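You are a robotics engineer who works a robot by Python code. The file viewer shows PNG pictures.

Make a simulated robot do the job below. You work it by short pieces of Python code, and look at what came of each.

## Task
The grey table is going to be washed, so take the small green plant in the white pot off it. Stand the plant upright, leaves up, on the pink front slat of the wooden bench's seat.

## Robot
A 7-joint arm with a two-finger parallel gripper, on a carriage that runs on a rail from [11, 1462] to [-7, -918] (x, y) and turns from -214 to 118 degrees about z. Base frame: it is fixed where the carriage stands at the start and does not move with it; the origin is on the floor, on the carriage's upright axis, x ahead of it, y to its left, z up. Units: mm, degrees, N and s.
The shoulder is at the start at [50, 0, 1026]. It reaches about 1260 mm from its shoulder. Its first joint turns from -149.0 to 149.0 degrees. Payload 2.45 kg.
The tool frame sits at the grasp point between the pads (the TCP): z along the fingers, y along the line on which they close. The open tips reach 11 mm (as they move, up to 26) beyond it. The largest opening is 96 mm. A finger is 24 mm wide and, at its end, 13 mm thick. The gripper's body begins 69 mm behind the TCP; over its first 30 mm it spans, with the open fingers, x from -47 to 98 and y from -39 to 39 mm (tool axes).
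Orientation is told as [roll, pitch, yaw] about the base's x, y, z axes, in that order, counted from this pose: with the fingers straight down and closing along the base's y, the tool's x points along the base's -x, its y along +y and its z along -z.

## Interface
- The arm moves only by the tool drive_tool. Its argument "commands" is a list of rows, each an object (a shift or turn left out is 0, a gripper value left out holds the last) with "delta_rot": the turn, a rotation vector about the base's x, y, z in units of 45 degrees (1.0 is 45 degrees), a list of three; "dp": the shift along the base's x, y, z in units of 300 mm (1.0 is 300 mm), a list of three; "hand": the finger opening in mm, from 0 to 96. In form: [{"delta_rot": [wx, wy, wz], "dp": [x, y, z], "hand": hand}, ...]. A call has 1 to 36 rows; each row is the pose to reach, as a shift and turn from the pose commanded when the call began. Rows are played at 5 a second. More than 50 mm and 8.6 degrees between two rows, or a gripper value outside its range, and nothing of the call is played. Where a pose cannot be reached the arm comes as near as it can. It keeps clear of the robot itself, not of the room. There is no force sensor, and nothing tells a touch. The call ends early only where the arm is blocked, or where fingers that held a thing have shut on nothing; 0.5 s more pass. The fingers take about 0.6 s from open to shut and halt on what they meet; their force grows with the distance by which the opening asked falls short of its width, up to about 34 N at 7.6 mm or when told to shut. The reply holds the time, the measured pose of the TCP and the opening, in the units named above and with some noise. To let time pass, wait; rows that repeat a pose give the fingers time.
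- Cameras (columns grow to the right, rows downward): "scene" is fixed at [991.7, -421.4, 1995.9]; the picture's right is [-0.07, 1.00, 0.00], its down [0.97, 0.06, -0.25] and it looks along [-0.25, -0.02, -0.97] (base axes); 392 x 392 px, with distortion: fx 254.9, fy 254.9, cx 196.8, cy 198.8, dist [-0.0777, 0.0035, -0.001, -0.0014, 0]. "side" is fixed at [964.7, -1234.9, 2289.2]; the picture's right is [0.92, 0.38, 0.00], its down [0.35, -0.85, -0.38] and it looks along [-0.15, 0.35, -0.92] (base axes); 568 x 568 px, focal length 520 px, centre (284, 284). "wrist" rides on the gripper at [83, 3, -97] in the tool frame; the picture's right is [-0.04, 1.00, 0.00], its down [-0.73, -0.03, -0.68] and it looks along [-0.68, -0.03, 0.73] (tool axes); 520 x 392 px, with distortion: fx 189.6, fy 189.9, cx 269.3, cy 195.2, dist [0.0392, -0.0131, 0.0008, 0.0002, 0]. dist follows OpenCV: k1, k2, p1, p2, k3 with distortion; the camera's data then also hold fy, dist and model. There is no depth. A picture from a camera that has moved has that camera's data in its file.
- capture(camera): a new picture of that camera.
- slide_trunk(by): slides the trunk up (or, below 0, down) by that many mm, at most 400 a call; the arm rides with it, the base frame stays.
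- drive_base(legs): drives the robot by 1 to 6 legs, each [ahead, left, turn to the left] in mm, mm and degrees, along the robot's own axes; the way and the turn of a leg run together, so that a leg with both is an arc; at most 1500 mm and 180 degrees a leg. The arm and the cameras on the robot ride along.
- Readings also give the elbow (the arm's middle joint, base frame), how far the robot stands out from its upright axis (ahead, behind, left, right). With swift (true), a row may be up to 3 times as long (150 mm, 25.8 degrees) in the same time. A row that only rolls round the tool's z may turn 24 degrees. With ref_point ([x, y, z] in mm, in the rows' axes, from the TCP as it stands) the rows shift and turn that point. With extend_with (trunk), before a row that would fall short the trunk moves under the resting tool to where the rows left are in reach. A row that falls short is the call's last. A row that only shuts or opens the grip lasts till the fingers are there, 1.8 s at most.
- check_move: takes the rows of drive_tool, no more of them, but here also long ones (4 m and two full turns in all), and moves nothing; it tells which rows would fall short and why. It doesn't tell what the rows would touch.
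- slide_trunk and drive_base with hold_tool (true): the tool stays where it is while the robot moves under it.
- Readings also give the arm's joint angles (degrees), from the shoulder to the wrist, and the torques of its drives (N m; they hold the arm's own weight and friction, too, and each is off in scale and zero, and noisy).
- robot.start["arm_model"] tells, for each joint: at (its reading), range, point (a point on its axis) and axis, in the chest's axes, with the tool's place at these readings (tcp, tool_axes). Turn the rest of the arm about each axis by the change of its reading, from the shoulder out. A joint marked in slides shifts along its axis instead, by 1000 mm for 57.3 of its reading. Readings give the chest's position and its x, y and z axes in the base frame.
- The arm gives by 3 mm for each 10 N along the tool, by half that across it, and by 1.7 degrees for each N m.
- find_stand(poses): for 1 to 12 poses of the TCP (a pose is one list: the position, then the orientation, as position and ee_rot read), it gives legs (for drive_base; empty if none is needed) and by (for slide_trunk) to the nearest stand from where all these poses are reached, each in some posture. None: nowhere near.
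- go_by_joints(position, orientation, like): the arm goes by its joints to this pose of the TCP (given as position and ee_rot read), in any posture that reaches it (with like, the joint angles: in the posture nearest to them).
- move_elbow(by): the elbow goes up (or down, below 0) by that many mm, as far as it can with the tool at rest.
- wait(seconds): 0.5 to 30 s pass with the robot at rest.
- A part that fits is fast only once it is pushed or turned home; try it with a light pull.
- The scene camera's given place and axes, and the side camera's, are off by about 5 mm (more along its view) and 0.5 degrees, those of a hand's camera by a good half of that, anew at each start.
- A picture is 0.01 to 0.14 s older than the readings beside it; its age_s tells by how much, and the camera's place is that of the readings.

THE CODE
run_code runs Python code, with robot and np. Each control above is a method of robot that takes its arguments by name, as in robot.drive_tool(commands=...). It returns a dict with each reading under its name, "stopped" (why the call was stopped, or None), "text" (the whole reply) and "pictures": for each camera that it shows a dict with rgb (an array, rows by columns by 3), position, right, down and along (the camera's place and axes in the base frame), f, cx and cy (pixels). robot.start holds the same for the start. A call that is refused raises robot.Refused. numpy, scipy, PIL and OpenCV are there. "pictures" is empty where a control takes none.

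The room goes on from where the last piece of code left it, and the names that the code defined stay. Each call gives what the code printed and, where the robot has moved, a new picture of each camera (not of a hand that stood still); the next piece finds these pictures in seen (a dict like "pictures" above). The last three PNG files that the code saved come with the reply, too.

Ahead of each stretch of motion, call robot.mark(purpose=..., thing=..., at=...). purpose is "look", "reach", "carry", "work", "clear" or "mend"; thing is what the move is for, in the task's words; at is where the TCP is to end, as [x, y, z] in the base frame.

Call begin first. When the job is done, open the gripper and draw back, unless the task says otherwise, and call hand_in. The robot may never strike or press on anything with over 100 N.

Request:
begin()

```text
The code runs in /workdir/runs/start0.
time: 0.0
position: [210.4, -682.0, 980.7]
ee_rot: [0.0, -0.1, 0.0]
finger_gap: 96.0
joint angles: [76.8, 103.7, 8.1, 6.8, 0.0, -103.7, -76.8]
joint torques: [0.03, 23.3, 9.37, 7.18, -0.13, -0.08, 0.09]
elbow: [190.5, -588.2, 1170.5]
trunk travel left (down, up): [-531.0, 179.0]
robot x, y, heading: [1.5, 0.0, -0.1]
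stands out: [257.0, 267.0, 1673.0, 1129.0]
chest position: [0.5, 0.4, 1026.5]
chest axes: [[1.0, 0.0, 0.0], [0.0, 1.0, 0.0], [0.0, 0.0, 1.0]]
at 0 s; pictures: scene, wrist, side
```

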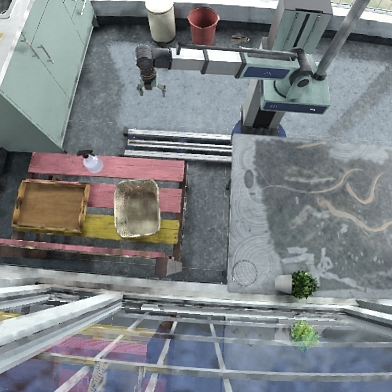

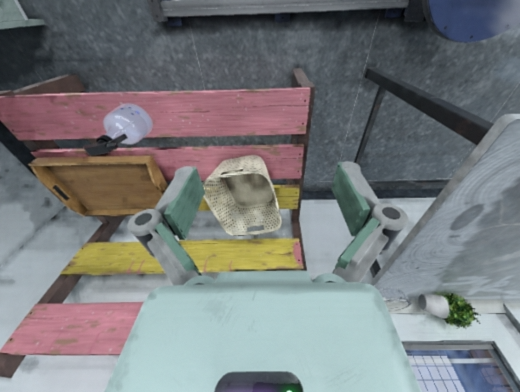

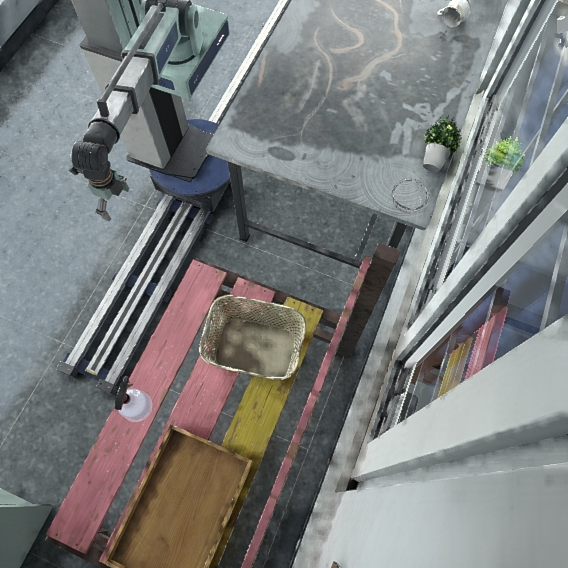

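```python
import cv2, json
from PIL import Image
s=robot.start
print(s.keys())
print(s['text'])
print(s['arm_model'])
for k,p in s['pictures'].items():
    print(k,{a:b for a,b in p.items() if a!='rgb'})
def crop(p,x0,y0,x1,y1,sc,name):
    im=p['rgb'][y0:y1,x0:x1]
    im=cv2.resize(im,None,fx=sc,fy=sc,interpolation=cv2.INTER_CUBIC)
    Image.fromarray(im).save(name)
P=s['pictures']
crop(P['scene'],0,0,392,392,3,'a.png')
crop(P['side'],0,0,568,568,2,'b.png')
crop(P['wrist'],0,0,520,392,2.5,'c.png')
```

```text
dict_keys(['stopped', 'text', 'time', 'position', 'ee_rot', 'finger_gap', 'joint angles', 'joint torques', 'elbow', 'trunk travel left (down, up)', 'robot x, y, heading', 'stands out', 'chest position', 'chest axes', 'pictures', 'arm_model'])
time: 0.0
position: [210.4, -682.0, 980.7]
ee_rot: [0.0, -0.1, 0.0]
finger_gap: 96.0
joint angles: [76.8, 103.7, 8.1, 6.8, 0.0, -103.7, -76.8]
joint torques: [0.03, 23.3, 9.37, 7.18, -0.13, -0.08, 0.09]
elbow: [190.5, -588.2, 1170.5]
trunk travel left (down, up): [-531.0, 179.0]
robot x, y, heading: [1.5, 0.0, -0.1]
stands out: [257.0, 267.0, 1673.0, 1129.0]
chest position: [0.5, 0.4, 1026.5]
chest axes: [[1.0, 0.0, 0.0], [0.0, 1.0, 0.0], [0.0, 0.0, 1.0]]
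{'at': [76.76, 103.72, 8.11, 6.79, -0.01, -103.71, -76.76], 'range': [[-147.0, 147.0], [38.0, 138.0], [0.0, 17.0], [0.0, 17.0], [-164.0, 164.0], [-115.0, 115.0], [-172.0, 172.0]], 'point': [[50.0, 0.0, -130.0], [50.0, 0.0, 0.0], [157.1, -455.4, 114.2], [187.9, -586.5, 147.0], [187.9, -586.5, 147.0], [210.2, -681.1, 170.8], [210.2, -681.1, 105.8]], 'axis': [[0.0, 0.0, -1.0], [-0.9734, -0.229, 0.0], [0.2224, -0.9457, 0.2371], [0.2224, -0.9457, 0.2371], [0.2224, -0.9457, 0.2371], [-0.9734, -0.2289, 0.0001], [-0.0001, -0.0001, -1.0]], 'slides': [False, False, True, True, False, False, False], 'tcp': [210.2, -681.1, -45.8], 'tool_axes': [[-1.0, 0.0, 0.0001], [0.0, 1.0, -0.0001], [-0.0001, -0.0001, -1.0]]}
scene {'position': array([ 991.7, -421.4, 1995.9]), 'right': array([-0.0653,  0.9979,  0.    ]), 'down': array([ 0.9655,  0.0631, -0.2526]), 'along': array([-0.2521, -0.0165, -0.9676]), 'f': 254.9, 'cx': 196.8, 'cy': 198.8, 'fy': 254.9, 'dist': array([-0.0777,  0.0035, -0.001 , -0.0014,  0.    ]), 'model': 'radial', 'age_s': 0.035}
wrist {'position': array([ 126.6, -676. , 1078. ]), 'right': array([0.0387, 0.9993, 0.    ]), 'down': array([ 0.7332, -0.0284,  0.6794]), 'along': array([ 0.6789, -0.0263, -0.7337]), 'f': 189.6, 'cx': 269.3, 'cy': 195.2, 'fy': 189.9, 'dist': array([ 0.0392, -0.0131,  0.0008,  0.0002,  0.    ]), 'model': 'radial', 'age_s': 0.04}
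side {'position': array([  964.7, -1234.9,  2289.2]), 'right': array([0.9246, 0.3809, 0.    ]), 'down': array([ 0.3517, -0.8538, -0.3838]), 'along': array([-0.1462,  0.3549, -0.9234]), 'f': 520.1, 'cx': 284.0, 'cy': 284.0, 'age_s': 0.014}
at 0 s; pictures: a.png, b.png, c.png
```

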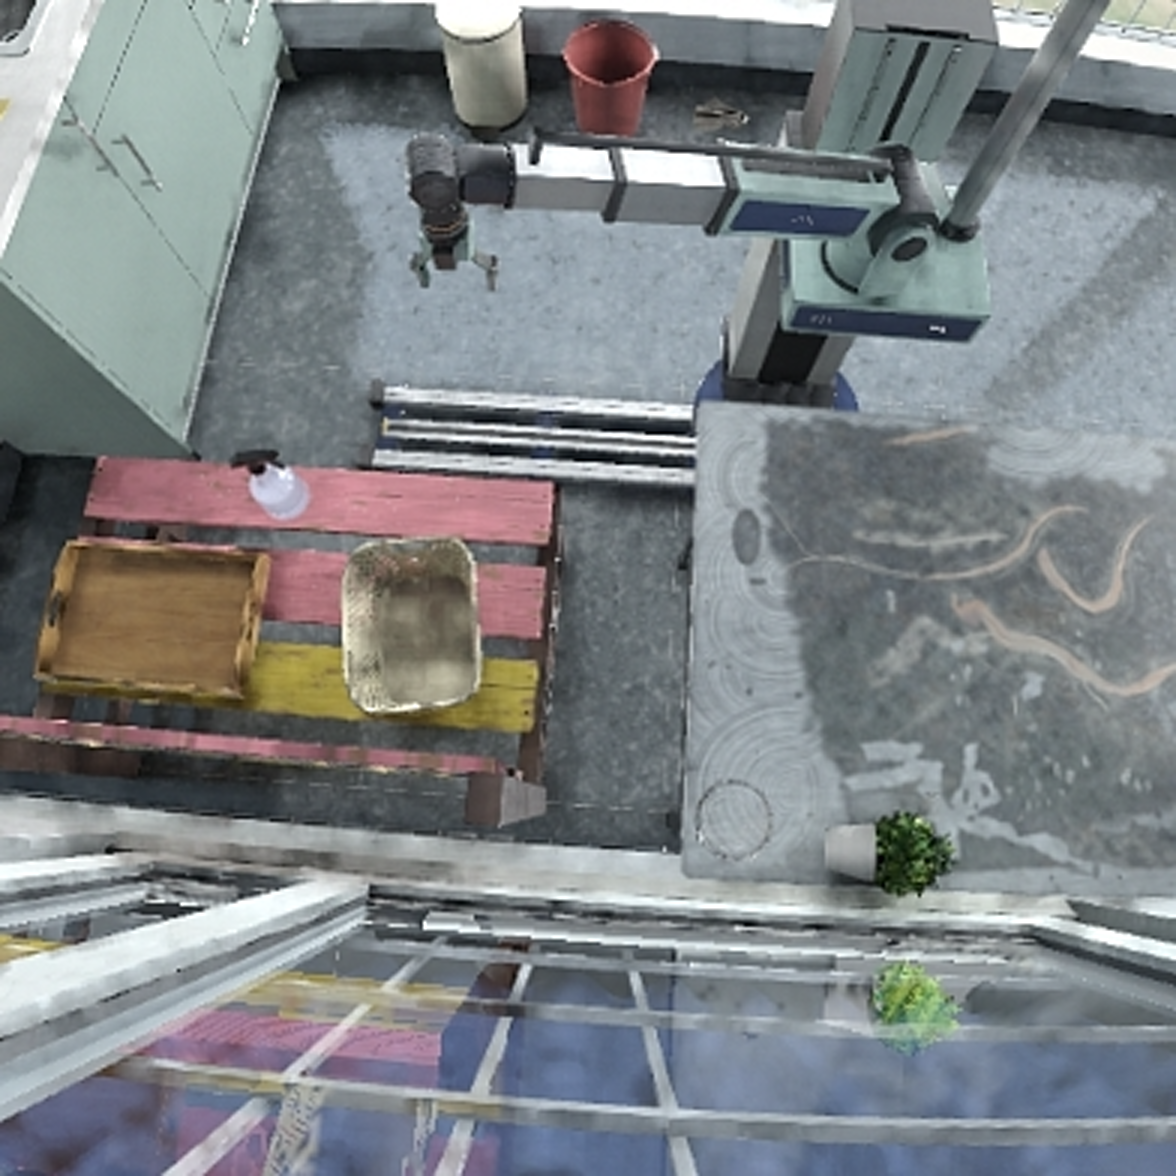

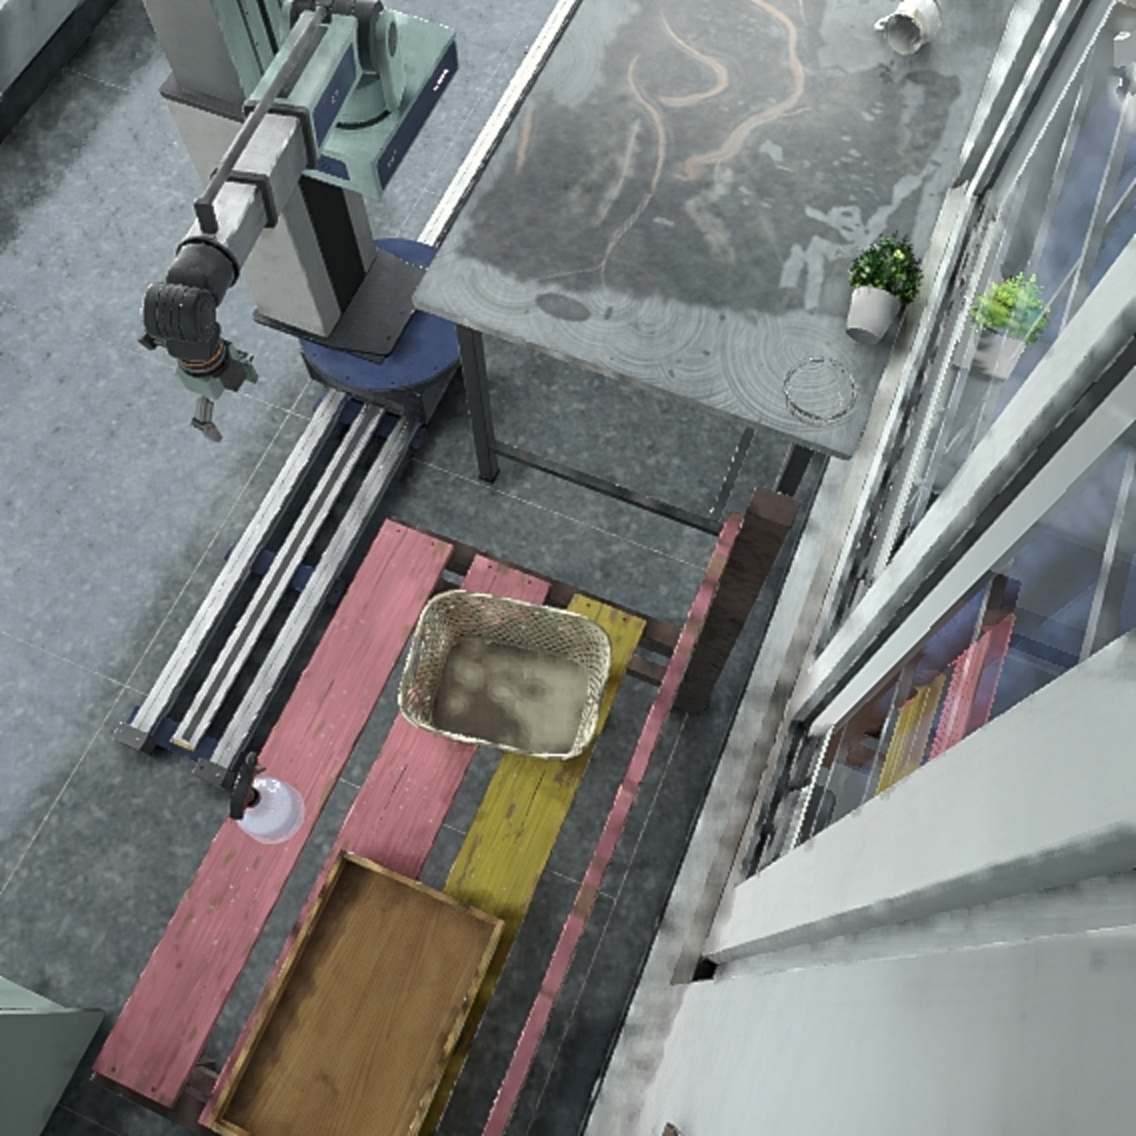

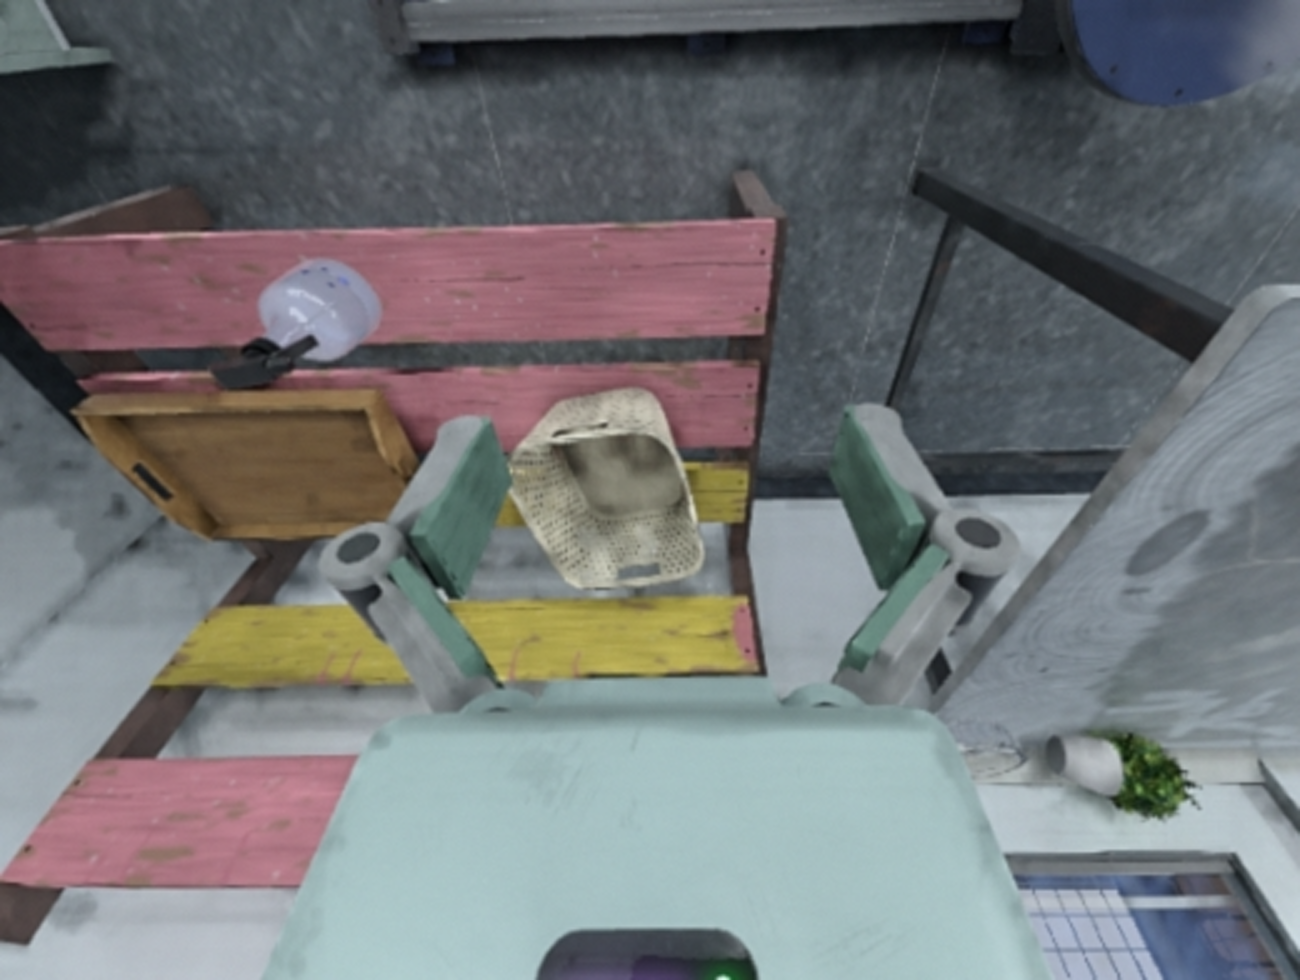

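```python
def avg(cam,n=6):
    ims=[]
    for i in range(n):
        r=robot.capture(camera=cam); p=r['pictures'][cam]; ims.append(p['rgb'].astype(float))
    p=dict(p); p['rgb']=np.clip(np.mean(ims,0),0,255).astype(np.uint8); return p
P0={c:avg(c) for c in ['scene','side','wrist']}
crop(P0['scene'],260,255,330,315,14,'a.png')
crop(P0['side'],405,105,480,185,12,'b.png')
crop(P0['wrist'],405,280,490,340,12,'c.png')
print({a:b for a,b in P0['wrist'].items() if a!='rgb'})
```

```text
{'position': array([ 126.6, -676. , 1078. ]), 'right': array([0.0387, 0.9993, 0.    ]), 'down': array([ 0.7332, -0.0284,  0.6794]), 'along': array([ 0.6789, -0.0263, -0.7337]), 'f': 189.6, 'cx': 269.3, 'cy': 195.2, 'fy': 189.9, 'dist': array([ 0.0392, -0.0131,  0.0008,  0.0002,  0.    ]), 'model': 'radial', 'age_s': 0.04}
at 0 s; pictures: a.png, b.png, c.png
```

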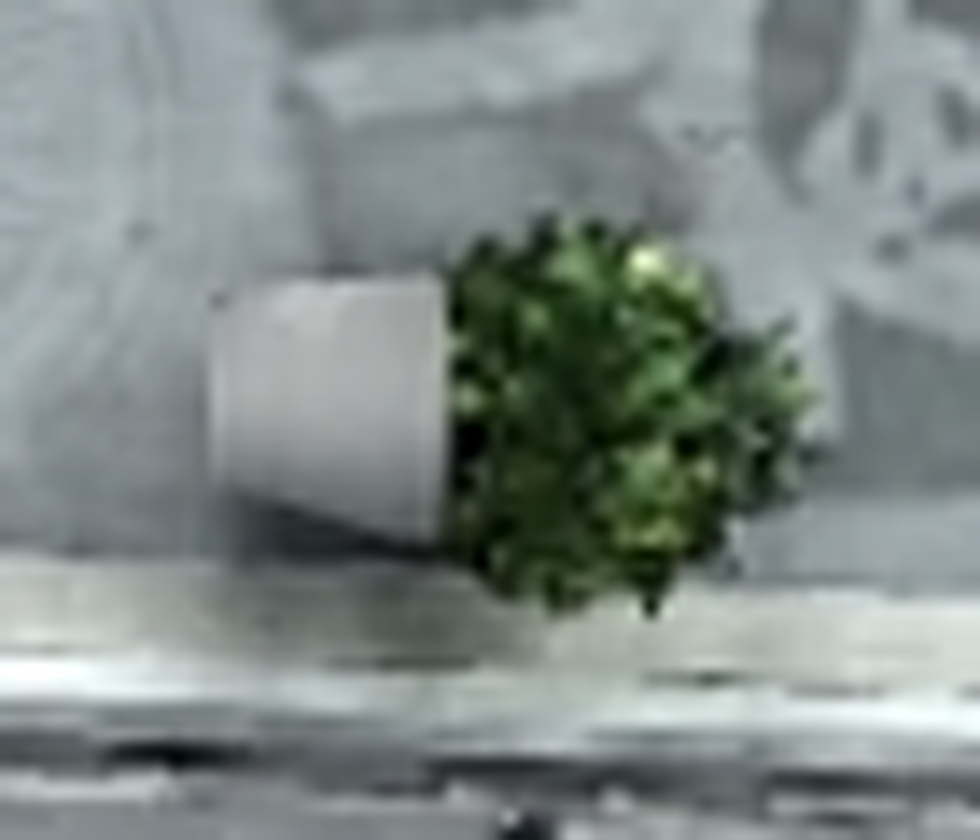

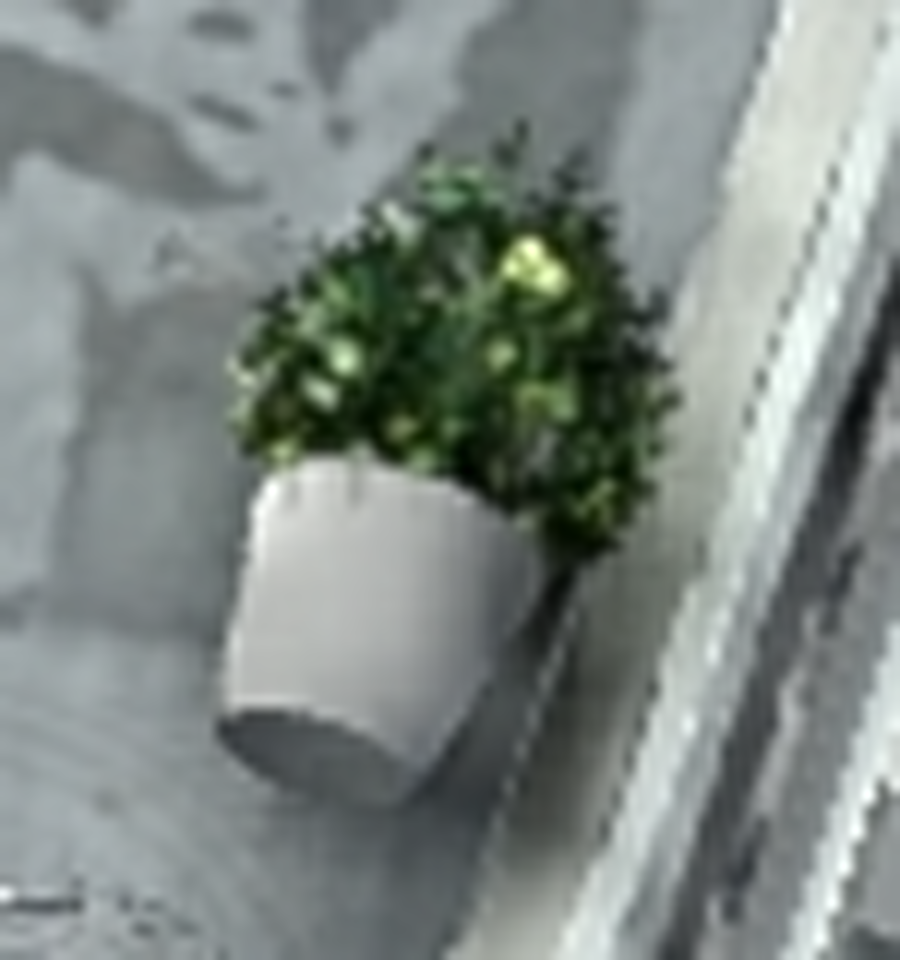

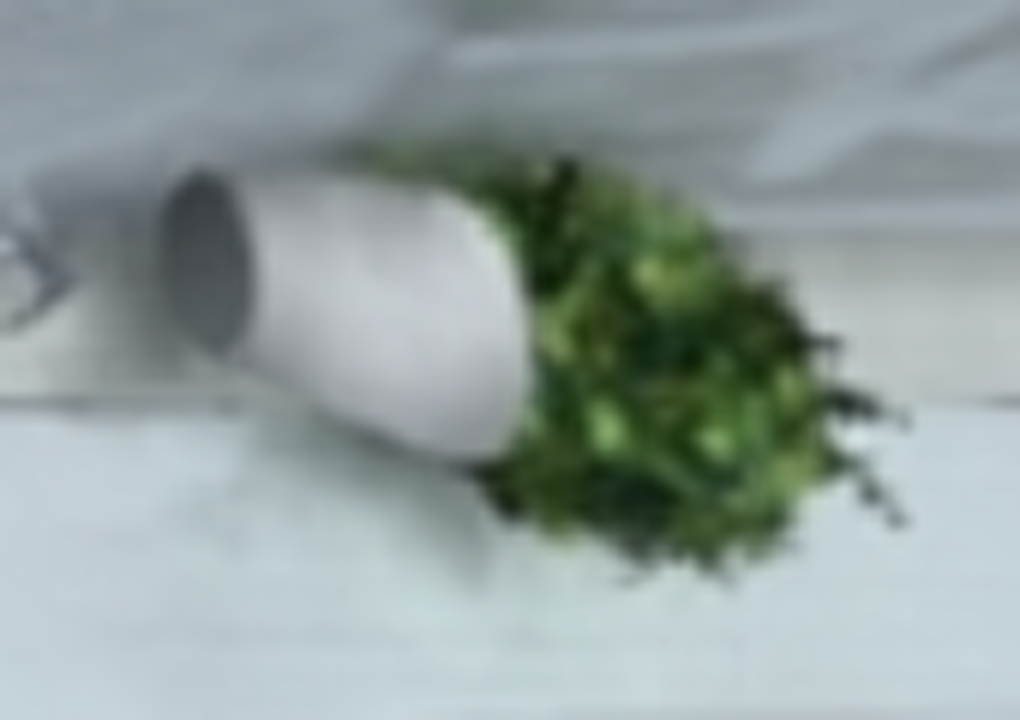

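```python
from scipy.spatial.transform import Rotation as Rot
from scipy.optimize import least_squares
def Kd(p):
    return np.array([[p['f'],0,p['cx']],[0,p.get('fy',p['f']),p['cy']],[0,0,1.]]), np.array(p.get('dist',np.zeros(5)),float)
def ray(p,u,v):
    K,d=Kd(p)
    xy=cv2.undistortPointsIter(np.array([[[u,v]]],float),K,d,None,None,(3,100,1e-9))[0,0]
    r=xy[0]*p['right']+xy[1]*p['down']+p['along']
    return np.array(p['position'],float), r/np.linalg.norm(r)
def proj(p,X):
    X=np.atleast_2d(X)-p['position']
    C=np.stack([X@p['right'],X@p['down'],X@p['along']],1)
    K,d=Kd(p)
    return cv2.projectPoints(C.astype(float),np.zeros(3),np.zeros(3),K,d)[0][:,0]
def tri(obs):
    A=np.zeros((3,3));b=np.zeros(3);rs=[ray(p,*uv) for p,uv in obs]
    for o,r in rs:
        M=np.eye(3)-np.outer(r,r);A+=M;b+=M@o
    X=np.linalg.solve(A,b)
    return X.round(1),[round(float(np.linalg.norm(np.cross(X-o,r))),1) for o,r in rs]
def onz(p,u,v,z):
    o,r=ray(p,u,v);return (o+r*(z-o[2])/r[2]).round(1)
S,D,W=P0['scene'],P0['side'],P0['wrist']
print('pot bottom',tri([(S,(260+212/14,255+390/14)),(D,(405+315/12,105+757/12)),(W,(405+207/12,280+262/12))]))
print('slat front corner',tri([(S,(555/3,482/3)),(D,(388/2,519/2)),(W,(777/2.5,219/2.5))]))
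print('slat back corner',tri([(S,(549/3,544/3)),(D,(453/2,545/2)),(W,(765/2.5,334/2.5))]))
print('yellow back corner',tri([(S,(535/3,731/3)),(D,(646/2,618/2)),(W,(744/2.5,521/2.5))]))
print('slat far front corner',tri([(S,(99/3,457/3)),(D,(94/2,1072/2))]))
print('slat far back corner',tri([(S,(84/3,516/3)),(D,(172/2,1105/2))]))
print('table near corner',tri([(S,(697/3,402/3)),(D,(413/2,300/2)),(W,(1270/2.5,295/2.5))]))
print('table far corner',tri([(S,(684/3,877/3)),(D,(853/2,456/2))]))
crop(S,130,140,250,290,8,'a.png')
crop(D,170,230,410,420,5,'b.png')
crop(D,380,60,540,260,6,'c.png')
```

```text
pot bottom (array([1042.5,  -58.1,  779.4]), [9.6, 10.8, 3.8])
slat front corner (array([ 298. , -546.4,  385.7]), [10.9, 11.5, 1.8])
slat back corner (array([ 448. , -549.1,  393.8]), [12.5, 13.5, 1.7])
yellow back corner (array([ 857.5, -549.1,  395.4]), [13.4, 13.6, 6.8])
slat far front corner (array([  294.9, -1634.6,   383.7]), [11.7, 11.7])
slat far back corner (array([  445.9, -1624.8,   397.6]), [14.7, 14.7])
table near corner (array([ 273.2, -268.9,  740.9]), [10.9, 11.4, 0.9])
table far corner (array([1097.3, -267.2,  742.2]), [11.1, 11.1])
at 0 s; pictures: a.png, b.png, c.png
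```

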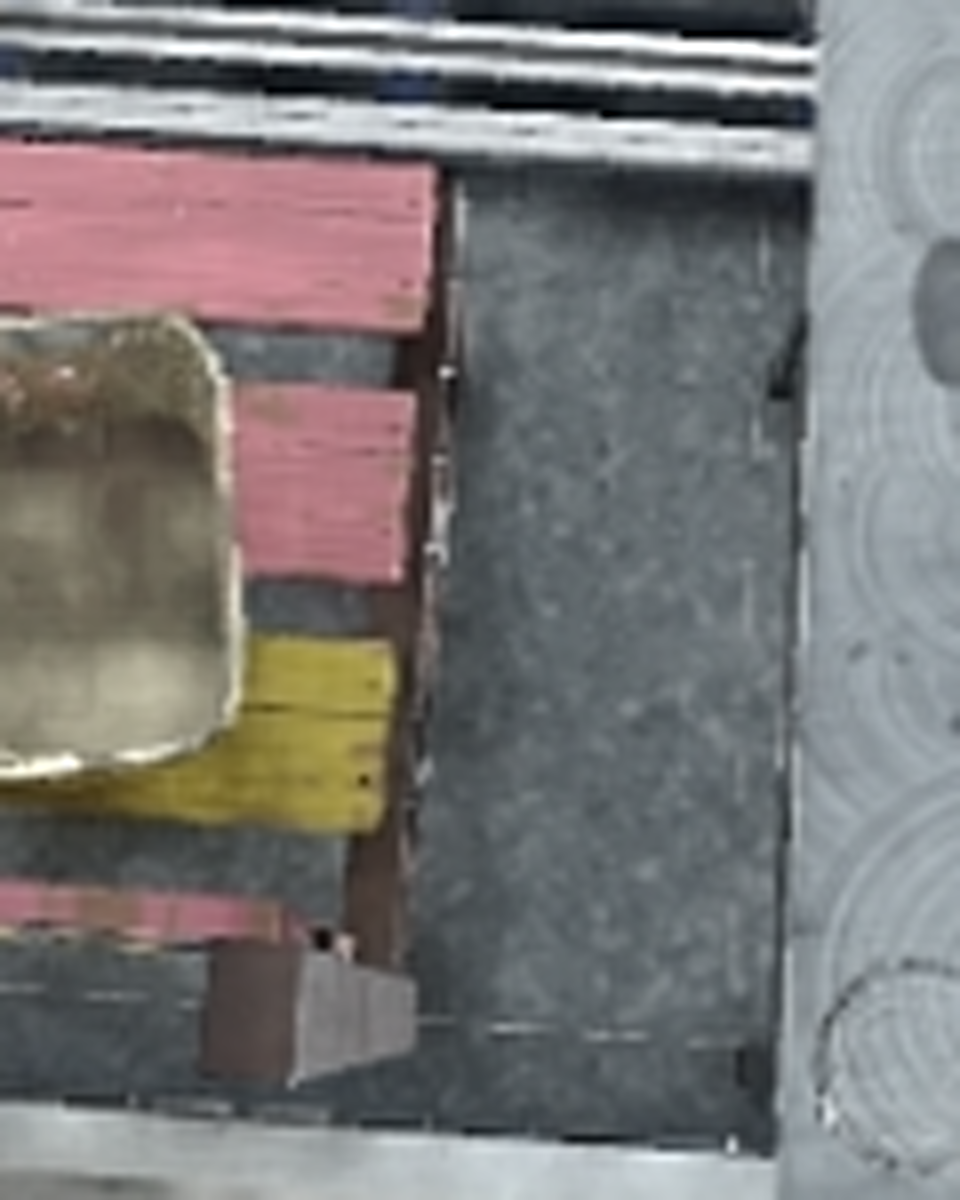

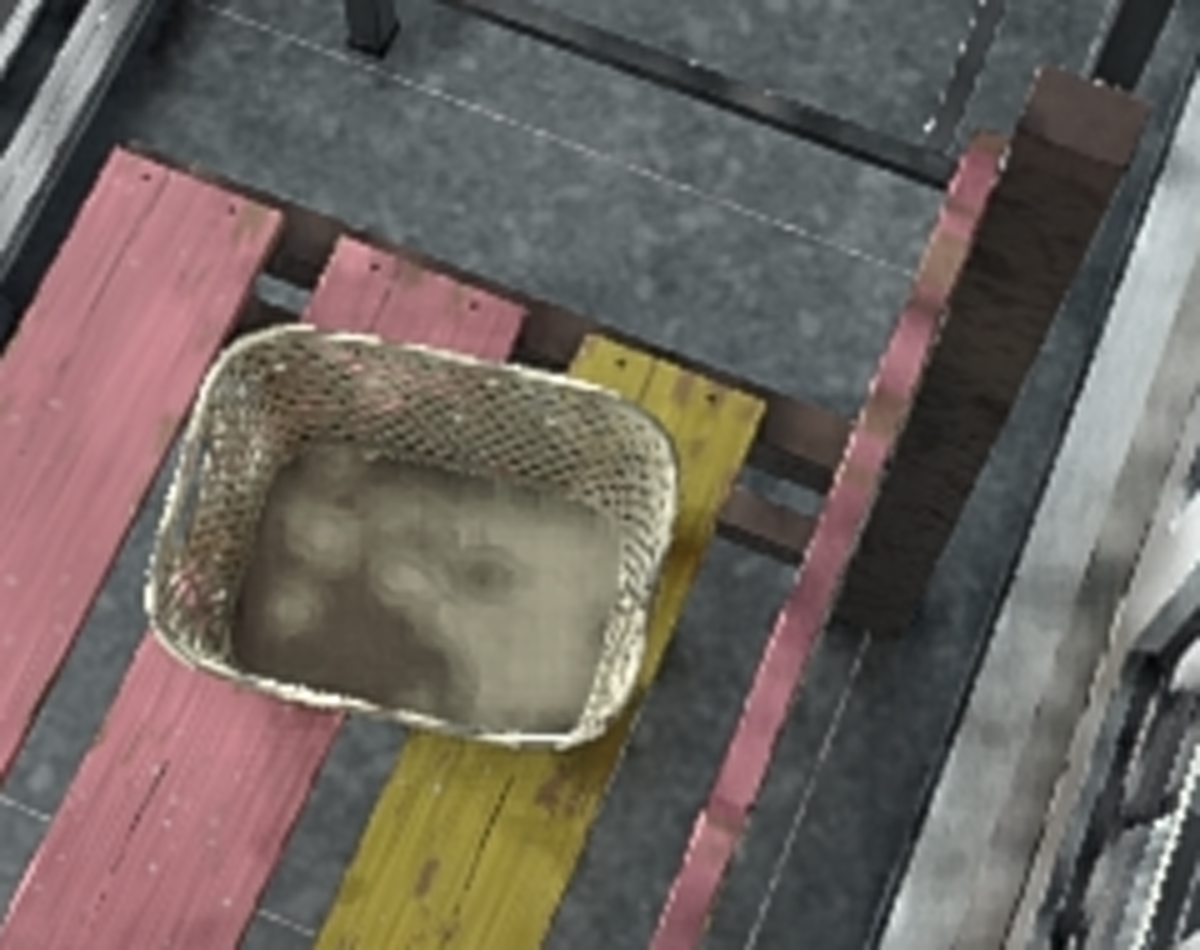

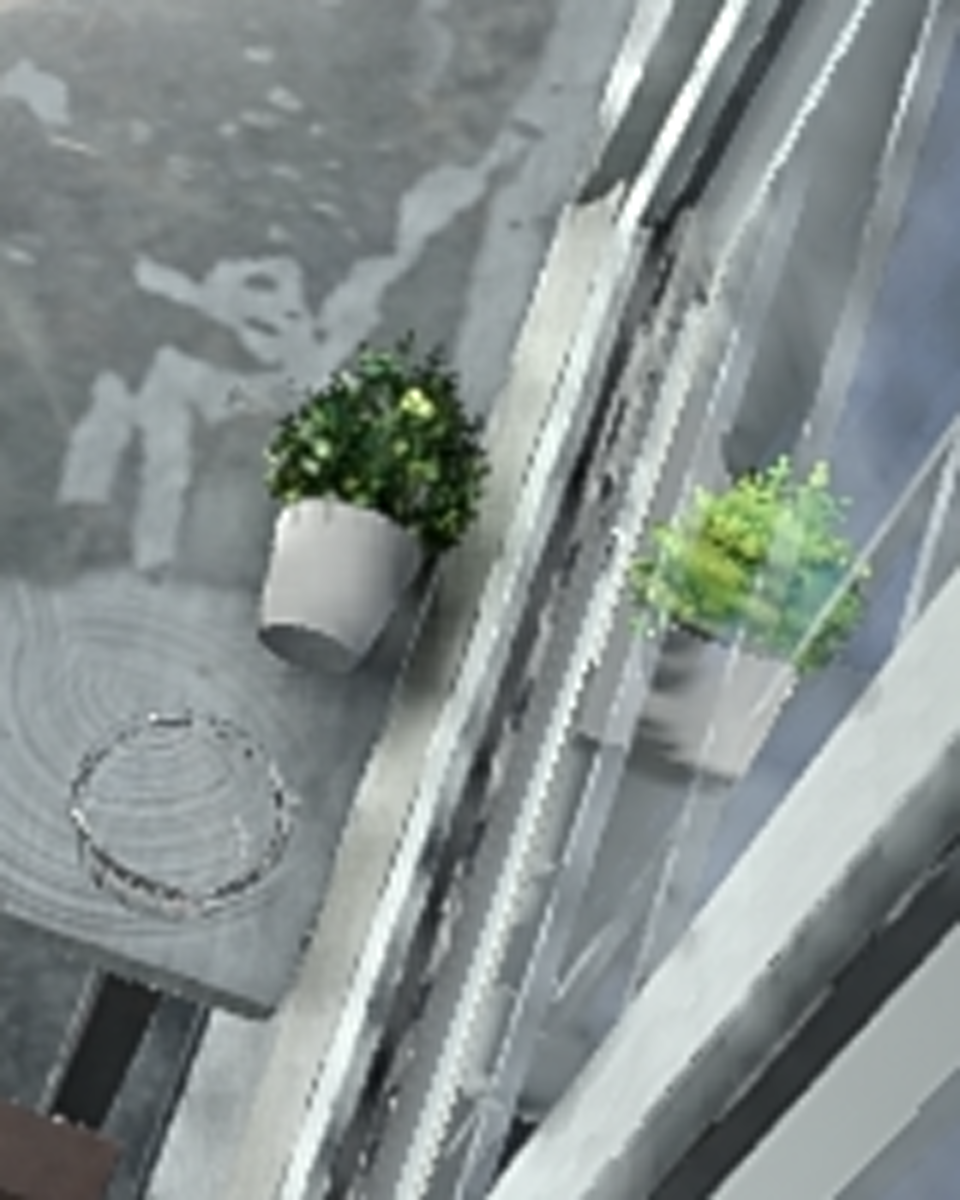

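```python
crop(W,365,255,520,392,7,'a.png')
crop(W,270,60,400,290,5,'b.png')
crop(S,215,240,392,360,7,'c.png')
print(onz(S,304,284,800),onz(S,304,335,800))
```

```text
[1049.6   73.3  800. ] [1269.5   71.5  800. ]
at 0 s; pictures: a.png, b.png, c.png
```

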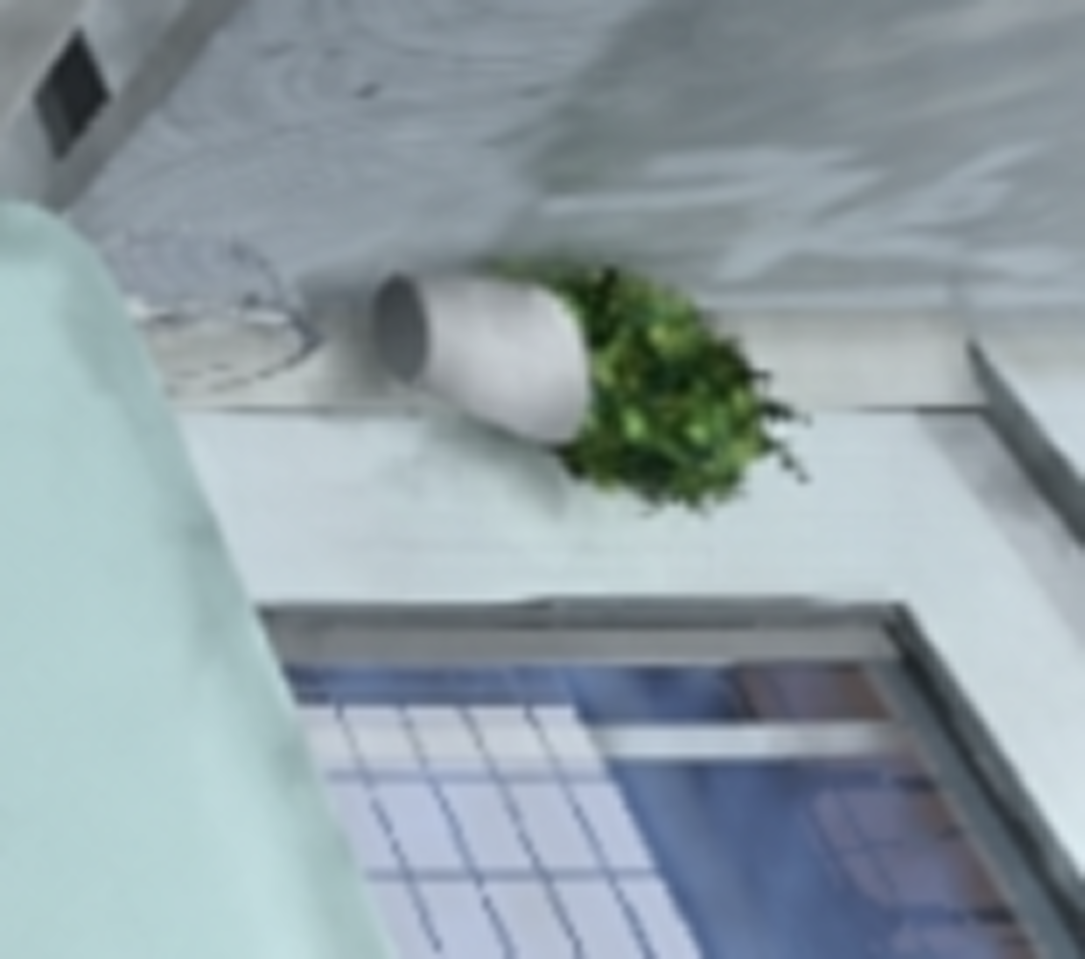

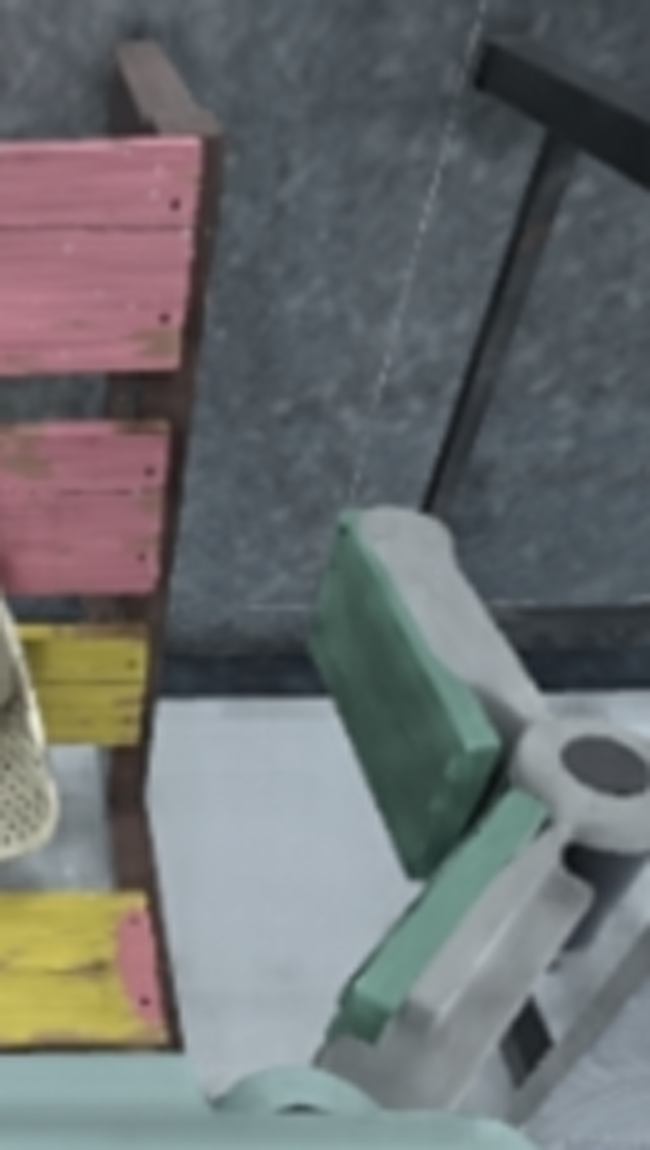

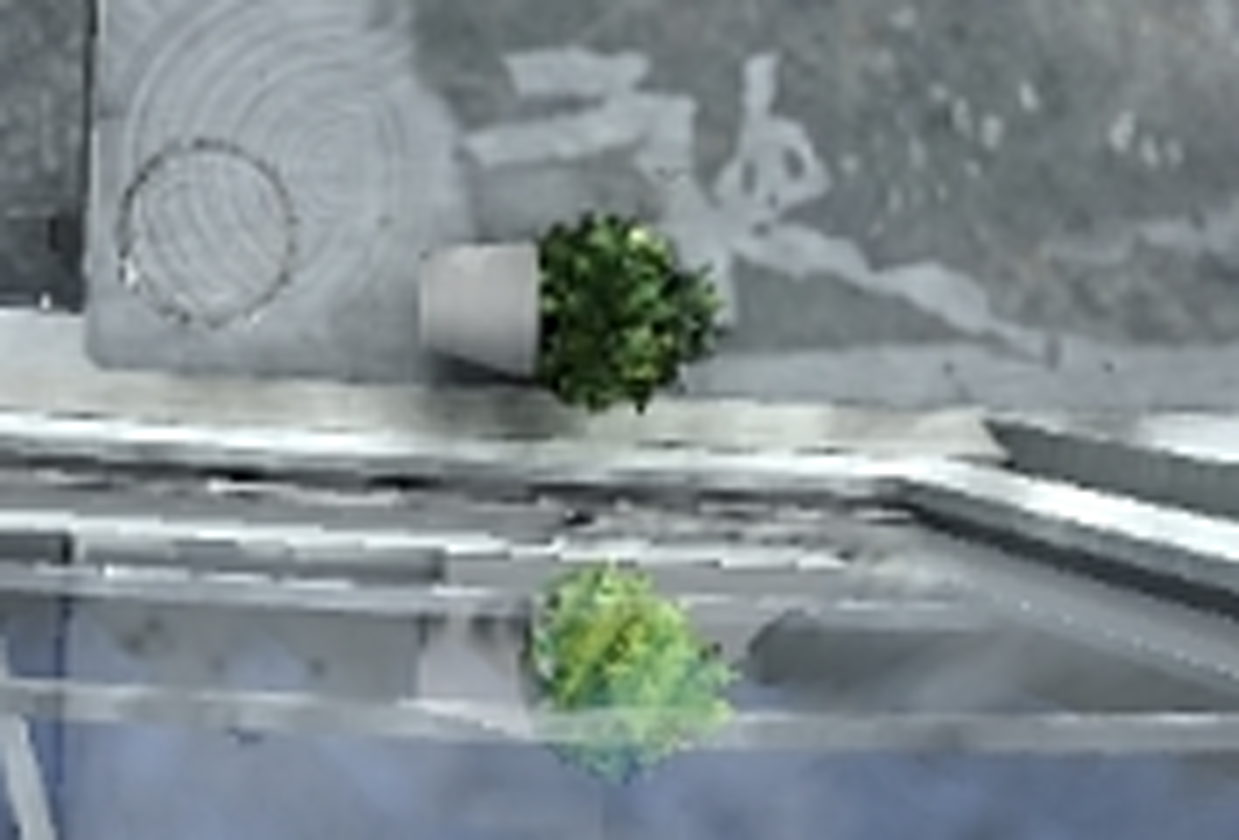

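```python
def cs(x0,y0,sc): return lambda u,v:(x0+u/sc,y0+v/sc)
s1,d1,w1=cs(130,140,8),cs(170,230,5),cs(270,60,5)
s2,d2,w2=cs(215,240,7),cs(380,60,6),cs(365,255,7)
pts={
's1f':dict(S=s1(437,168),D=d1(118,147),W=w1(203,137)),
's1b':dict(S=s1(425,332),D=d1(283,212),W=w1(180,369)),
's2f':dict(S=s1(416,393),D=d1(342,235),W=w1(169,421)),
's2b':dict(S=s1(403,582),D=d1(528,312),W=w1(157,591)),
's3f':dict(S=s1(396,642),D=d1(590,335),W=w1(149,625)),
's3b':dict(S=s1(382,832),D=d1(766,404),W=w1(139,744)),
'potb':dict(S=(260+212/14,255+390/14),D=(405+315/12,105+757/12),W=(405+207/12,280+262/12)),
'ff':dict(S=(99/3,457/3),D=(94/2,1072/2)),
'knot':dict(S=(747/3,536/3),D=(563/2,306/2),W=(1168/2.5,542/2.5)),
'm1':dict(S=s2(762,55),D=d2(138,262)),
'm2':dict(S=s2(470,150),D=d2(155,570)),
'm3':dict(S=s2(512,72),D=d2(85,503)),
'post':dict(S=s1(292,1086),D=d1(1152,102)),
'post2':dict(S=s1(303,945),D=d1(1042,68)),
}
cams0=dict(S=S,D=D,W=W)
def adj(p,x):
    q=dict(p);R=Rot.from_rotvec(np.radians(x[3:6])).as_matrix()
    q['position']=p['position']+x[:3]
    for k in['right','down','along']:q[k]=R@p[k]
    return q
def BA(cams0,pts):
    names=list(pts);cn=list(cams0)
    X0=np.array([tri([(cams0[c],uv) for c,uv in pts[n].items()])[0] for n in names])
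    def res(x):
        r=[];cams={c:adj(cams0[c],x[6*i:6*i+6]) for i,c in enumerate(cn)}
        for i,c in enumerate(cn):
            sg=(4,.35) if c in 'SD' else (2,.2)
            r+=list(x[6*i:6*i+3]/sg[0])+list(x[6*i+3:6*i+6]/sg[1])
        X=x[6*len(cn):].reshape(-1,3)
        for n,Xi in zip(names,X):
            for c,uv in pts[n].items(): r+=list((proj(cams[c],Xi)[0]-uv)/.5)
        return np.array(r)
    o=least_squares(res,np.r_[np.zeros(6*len(cn)),X0.ravel()],loss='soft_l1')
    print(o.x[:6*len(cn)].reshape(-1,6).round(2),o.cost)
    for n,Xi in zip(names,o.x[6*len(cn):].reshape(-1,3)):print(n,Xi.round(1))
    return {c:adj(cams0[c],o.x[6*i:6*i+6]) for i,c in enumerate(cn)}
C=BA(cams0,pts)
Sa,Da,Wa=C['S'],C['D'],C['W']
s3,d3,w3=cs(260,255,14),cs(405,105,12),cs(405,280,12)
def axis(az,el):
    az,el=np.radians([az,el]);return np.array([np.cos(el)*np.cos(az),np.cos(el)*np.sin(az),np.sin(el)])
def rings(m,n=60):
    a=axis(m[3],m[4]);e1=np.cross(a,[0.01,0,1]);e1/=np.linalg.norm(e1);e2=np.cross(a,e1)
    t=np.linspace(0,2*np.pi,n,endpoint=False)[:,None];c=np.cos(t)*e1+np.sin(t)*e2
    return m[:3]+m[5]*c, m[:3]+a*m[7]+m[6]*c
sil=[(Sa,[s3(*q) for q in[(210,390),(212,320),(215,460),(280,280),(400,272),(300,505),(410,542),(450,400),(446,300),(443,510)]],[]),
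(Da,[d3(*q) for q in[(218,720),(232,620),(252,510),(320,458),(400,468),(480,500),(543,560),(500,655),(440,755),(370,807),(270,782)]],[d3(*q) for q in[(280,706),(350,722),(400,765)]]),
(Wa,[w3(*q) for q in[(160,250),(200,170),(300,172),(420,183),(500,230),(532,340),(510,440),(460,462),(330,410),(220,357)]],[w3(*q) for q in[(255,270),(240,205),(247,330)]])]
def potres(m,sil):
    b,t=rings(m);r=[]
    for p,out,bot in sil:
        h=cv2.convexHull((proj(p,np.r_[b,t])*50).astype(np.float32));hb=cv2.convexHull((proj(p,b)*50).astype(np.float32))
        r+=[cv2.pointPolygonTest(h,(u*50,v*50),True)/50 for u,v in out]+[cv2.pointPolygonTest(hb,(u*50,v*50),True)/50 for u,v in bot]
    return np.array(r)
def fitpot(m0,sil):
    def jac(m): return np.stack([(potres(m+e*.2,sil)-potres(m-e*.2,sil))/.4 for e in np.eye(len(m))],1)
    o=least_squares(lambda m:potres(m,sil),np.array(m0,float),jac=jac);print(o.x.round(1),o.fun.round(1));return o.x
m=fitpot([1042,-58,779,88,10,30,45,80],sil)
print('basket rim',[tri([(Sa,s1(170,315)),(Da,d1(270,330))])], [onz(Da,*d1(*q),540) for q in[(200,390),(148,600),(300,327),(250,690)]])
print('bottle',onz(Da,272/2,812/2,420),tri([(Sa,(255/3,458/3)),(Da,(243/2,790/2)),(Wa,(250/2.5,372/2.5))]))
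print('dish',tri([(Sa,s2(208,232)),(Da,d2(180,808))]), onz(Sa,*s2(297,232),790))
```

```text
[[-2.55 -1.27 -0.14 -0.09  0.37 -0.16]
 [ 1.69 -0.11  0.77 -0.08 -0.27 -0.07]
 [ 0.15  0.34 -0.16  0.02  0.01  0.06]] 8.768560797801543
s1f [ 297.4 -548.2  387.7]
s1b [ 447.9 -550.3  397. ]
s2f [ 496.8 -551.2  386.8]
s2b [ 659.5 -552.   392.9]
s3f [ 709.1 -551.8  384. ]
s3b [ 859.2 -554.2  395. ]
potb [1042.3  -59.7  778.3]
ff [  295.3 -1634.    390.7]
knot [ 528.9 -178.4  745.8]
m1 [866.3 192.9 756.2]
m2 [943.  -12.6 742. ]
m3 [889.   17.6 742.6]
post [1027.8 -534.  1014.2]
post2 [ 964.9 -535.  1010.1]
[1042.4  -59.3  777.3   89.8   15.8   29.6   43.2   71.3] [ 0.3  0.4  0.7 -0.6  0.   0.1 -0.5 -0.6 -0.6 -0.3 -0.  -0.2 -0.1 -0.1
  0.   0.2  0.3  0.  -0.1 -0.   0.  -0.3 -0.4  0.6 -0.2  0.3 -0.1  0.1
 -0.   0.4  0.4 -0.  -0.4 -0.1  0.4  0.3  0.2]
basket rim [(array([ 530.4, -714.7,  621.4]), [6.9, 6.9])] [array([ 489.6, -751.7,  540. ]), array([ 522.6, -904.7,  540. ]), array([ 535.5, -680.6,  540. ]), array([ 614.5, -935.2,  540. ])]
bottle [  373.1 -1151.6   420. ] (array([  372.3, -1143.6,   605.1]), [4.1, 3.1, 2.2])
dish (array([1005.1, -203.9,  796.8]), [0.3, 0.3]) [1002.4 -143.9  790. ]
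at 0 s; pictures: none, as the robot has not moved
```

```python
R0=np.diag([-1.,1,-1])
def Rof(e): return Rot.from_euler('xyz',e,degrees=True).as_matrix()@R0
def eof(R): return Rot.from_matrix(R@R0.T).as_euler('xyz',degrees=True)
def RR(ax,a): return Rot.from_euler(ax,a,degrees=True).as_matrix()
cmd=[np.array([210.4,-681.5,980.7]),Rof([0,0,0])]
def rows(poses,hand=None,base=None):
    p0,Rc=base or cmd;out=[]
    for i,(p,R) in enumerate(poses):
        r=dict(dp=((p-p0)/300).tolist(),delta_rot=(Rot.from_matrix(R@Rc.T).as_rotvec(degrees=True)/45).tolist())
        if hand is not None: r['hand']=float(hand[i] if np.ndim(hand) else hand)
        out.append(r)
    return out
def go(poses,hand=None,**k):
    r=robot.drive_tool(commands=rows(poses,hand),**k);print(r['text'],r['stopped'])
    cmd[:]=[poses[-1][0].copy(),poses[-1][1].copy()];return r
def ease(n,a=.22):
    t=np.arange(1,n+1)/n;v=1/(1-a)
    return np.where(t<a,v*t*t/2/a,np.where(t>1-a,1-v*(1-t)**2/2/a,v*(t-a/2)))
def slerp(A,B,s): return Rot.from_rotvec(Rot.from_matrix(B@A.T).as_rotvec()*s).as_matrix()@A
def line(a,b,n,e=.22): return [(a[0]+(b[0]-a[0])*s,slerp(a[1],b[1],s)) for s in ease(n,e)]
am=robot.start['arm_model']
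def fk(q,chest=np.array([0,0,1026.5])):
    R=np.eye(3);t=np.zeros(3)
    for i in range(7):
        d=np.radians(q[i]-am['at'][i]);ax=np.array(am['axis'][i]);pt=np.array(am['point'][i])
        if am['slides'][i]: Ri=np.eye(3);ti=ax*d*1000
        else: Ri=Rot.from_rotvec(ax*d).as_matrix();ti=pt-Ri@pt
        t=t+R@ti;R=R@Ri
    return R@np.array(am['tcp'])+t+chest,R@np.array(am['tool_axes']).T
def ik(p,R,q0):
    def f(q):
        a,b=fk(q);return np.r_[a-p,Rot.from_matrix(b@R.T).as_rotvec(degrees=True)*5,q[2]-q[3]]
    return least_squares(f,q0).x
Rg=RR('x',10)@Rof([0,0,-90]);G=m[:3]+axis(m[3],m[4])*46
pre=(G-Rg[:,2]*125,Rg);print(G,pre,eof(Rg))
path=line(cmd,pre,28)
print(robot.check_move(commands=rows(path+[(G,Rg)]))['text'])
Rp=RR('z',-90)@RR('x',74)@Rg;print(Rp.round(2))
way=[pre,(G,Rg),(G+[-30,0,130],Rg),(np.array([750,-280,950.]),slerp(Rg,Rp,.4)),(np.array([480,-560,880.]),slerp(Rg,Rp,.8)),(np.array([372,-680,700.]),Rp),(np.array([372,-680,438.]),Rp),(np.array([250,-680,450.]),Rp)]
q=np.array(am['at'])
for p,R in way:
    q=ik(p,R,q);print(p.round(),q.round(1),(p-R[:,2]*217).round())
print(robot.check_move(commands=rows(way))['text'])
```

```text
[1042.51901739  -15.05489194  789.80781058] (array([1042.51901739,  -36.76091415,  912.90877971]), array([[-2.22044605e-16,  1.00000000e+00,  0.00000000e+00],
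       [ 9.84807753e-01,  2.18671248e-16,  1.73648178e-01],
       [ 1.73648178e-01,  3.85576410e-17, -9.84807753e-01]])) [  0.  10. -90.]
every row is in reach
[[ 0.1   0.    0.99]
 [ 0.   -1.    0.  ]
 [ 0.99  0.   -0.1 ]]
[1043.  -37.  913.] [  4.3  95.7  15.5  15.5  10.  -96.4  86.8] [1043.  -74. 1127.]
[1043.  -15.  790.] [  3.   88.7  15.3  15.3  10.  -89.2  86.8] [1043.  -53. 1004.]
[1013.  -15.  920.] [  3.1  96.3  14.6  14.6  10.1 -96.8  88. ] [1013.  -53. 1134.]
[ 750. -280.  950.] [ 31.9  97.2   6.8   6.8  38.2 -81.8  87.6] [ 636. -365. 1114.]
[ 480. -560.  880.] [ 69.2  83.2   5.5   5.5  72.1 -80.6  75.7] [ 280. -607.  950.]
[ 372. -680.  700.] [ 81.1  66.2   8.4   8.4  88.1 -79.4  66.8] [ 156. -680.  723.]
[ 372. -680.  438.] [ 81.1  50.6  12.3  12.3  91.  -79.3  51. ] [ 156. -680.  461.]
[ 250. -680.  450.] [ 91.3  50.8  11.9  11.9  84.5 -87.2  50.9] [  34. -680.  473.]
every row is in reach
at 0 s; pictures: scene, wrist, side
```

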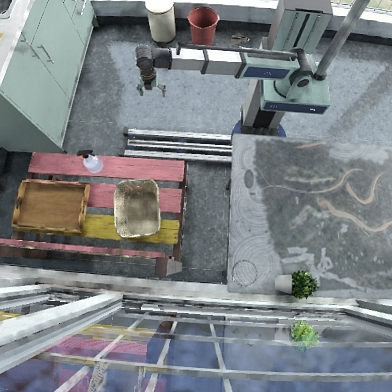

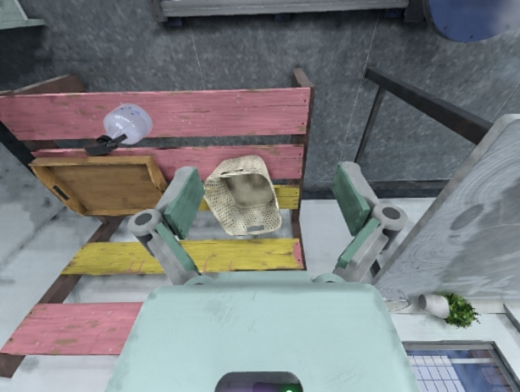

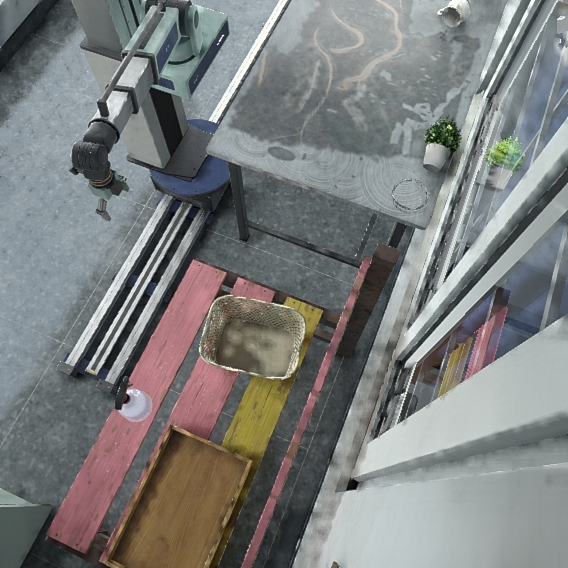

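```python
f1=tri([(Sa,s2(900,482)),(Da,d2(645,228)),(Wa,w2(900,603))]);f2=tri([(Sa,s2(1005,460)),(Da,d2(625,195)),(Wa,w2(988,410))])
print(f1,f2)
if min(f1[0][0],f2[0][0])>1128:
    robot.mark(purpose='reach',thing='small green plant in the white pot',at=G.round().tolist())
    r=go(path,96)
    W1=avg('wrist');crop(W1,0,0,520,392,2.5,'c.png')
```

```text
(array([1132.6,  197.8,  897. ]), [1.3, 1.8, 0.7]) (array([1128.2,  325.3,  798.4]), [2.6, 5.5, 3.3])
time: 6.0
position: [1041.0, -37.2, 911.4]
ee_rot: [0.0, 9.9, -89.8]
finger_gap: 96.0
joint angles: [4.3, 95.7, 16.0, 14.9, 9.9, -96.3, 86.6]
joint torques: [0.32, 34.93, 4.67, 3.1, 0.32, -0.01, 0.2]
elbow: [943.9, -69.3, 1117.2]
joints allow a turn about the tool's z of: [80.0, -250.0]
trunk travel left (down, up): [-531.0, 179.0]
robot x, y, heading: [1.5, 0.0, -0.1]
stands out: [1111.0, 267.0, 1673.0, 1129.0]
chest position: [0.5, 0.4, 1026.5]
chest axes: [[1.0, 0.0, 0.0], [0.0, 1.0, 0.0], [0.0, 0.0, 1.0]] None
at 6 s; pictures: scene, wrist, side, c.png
```

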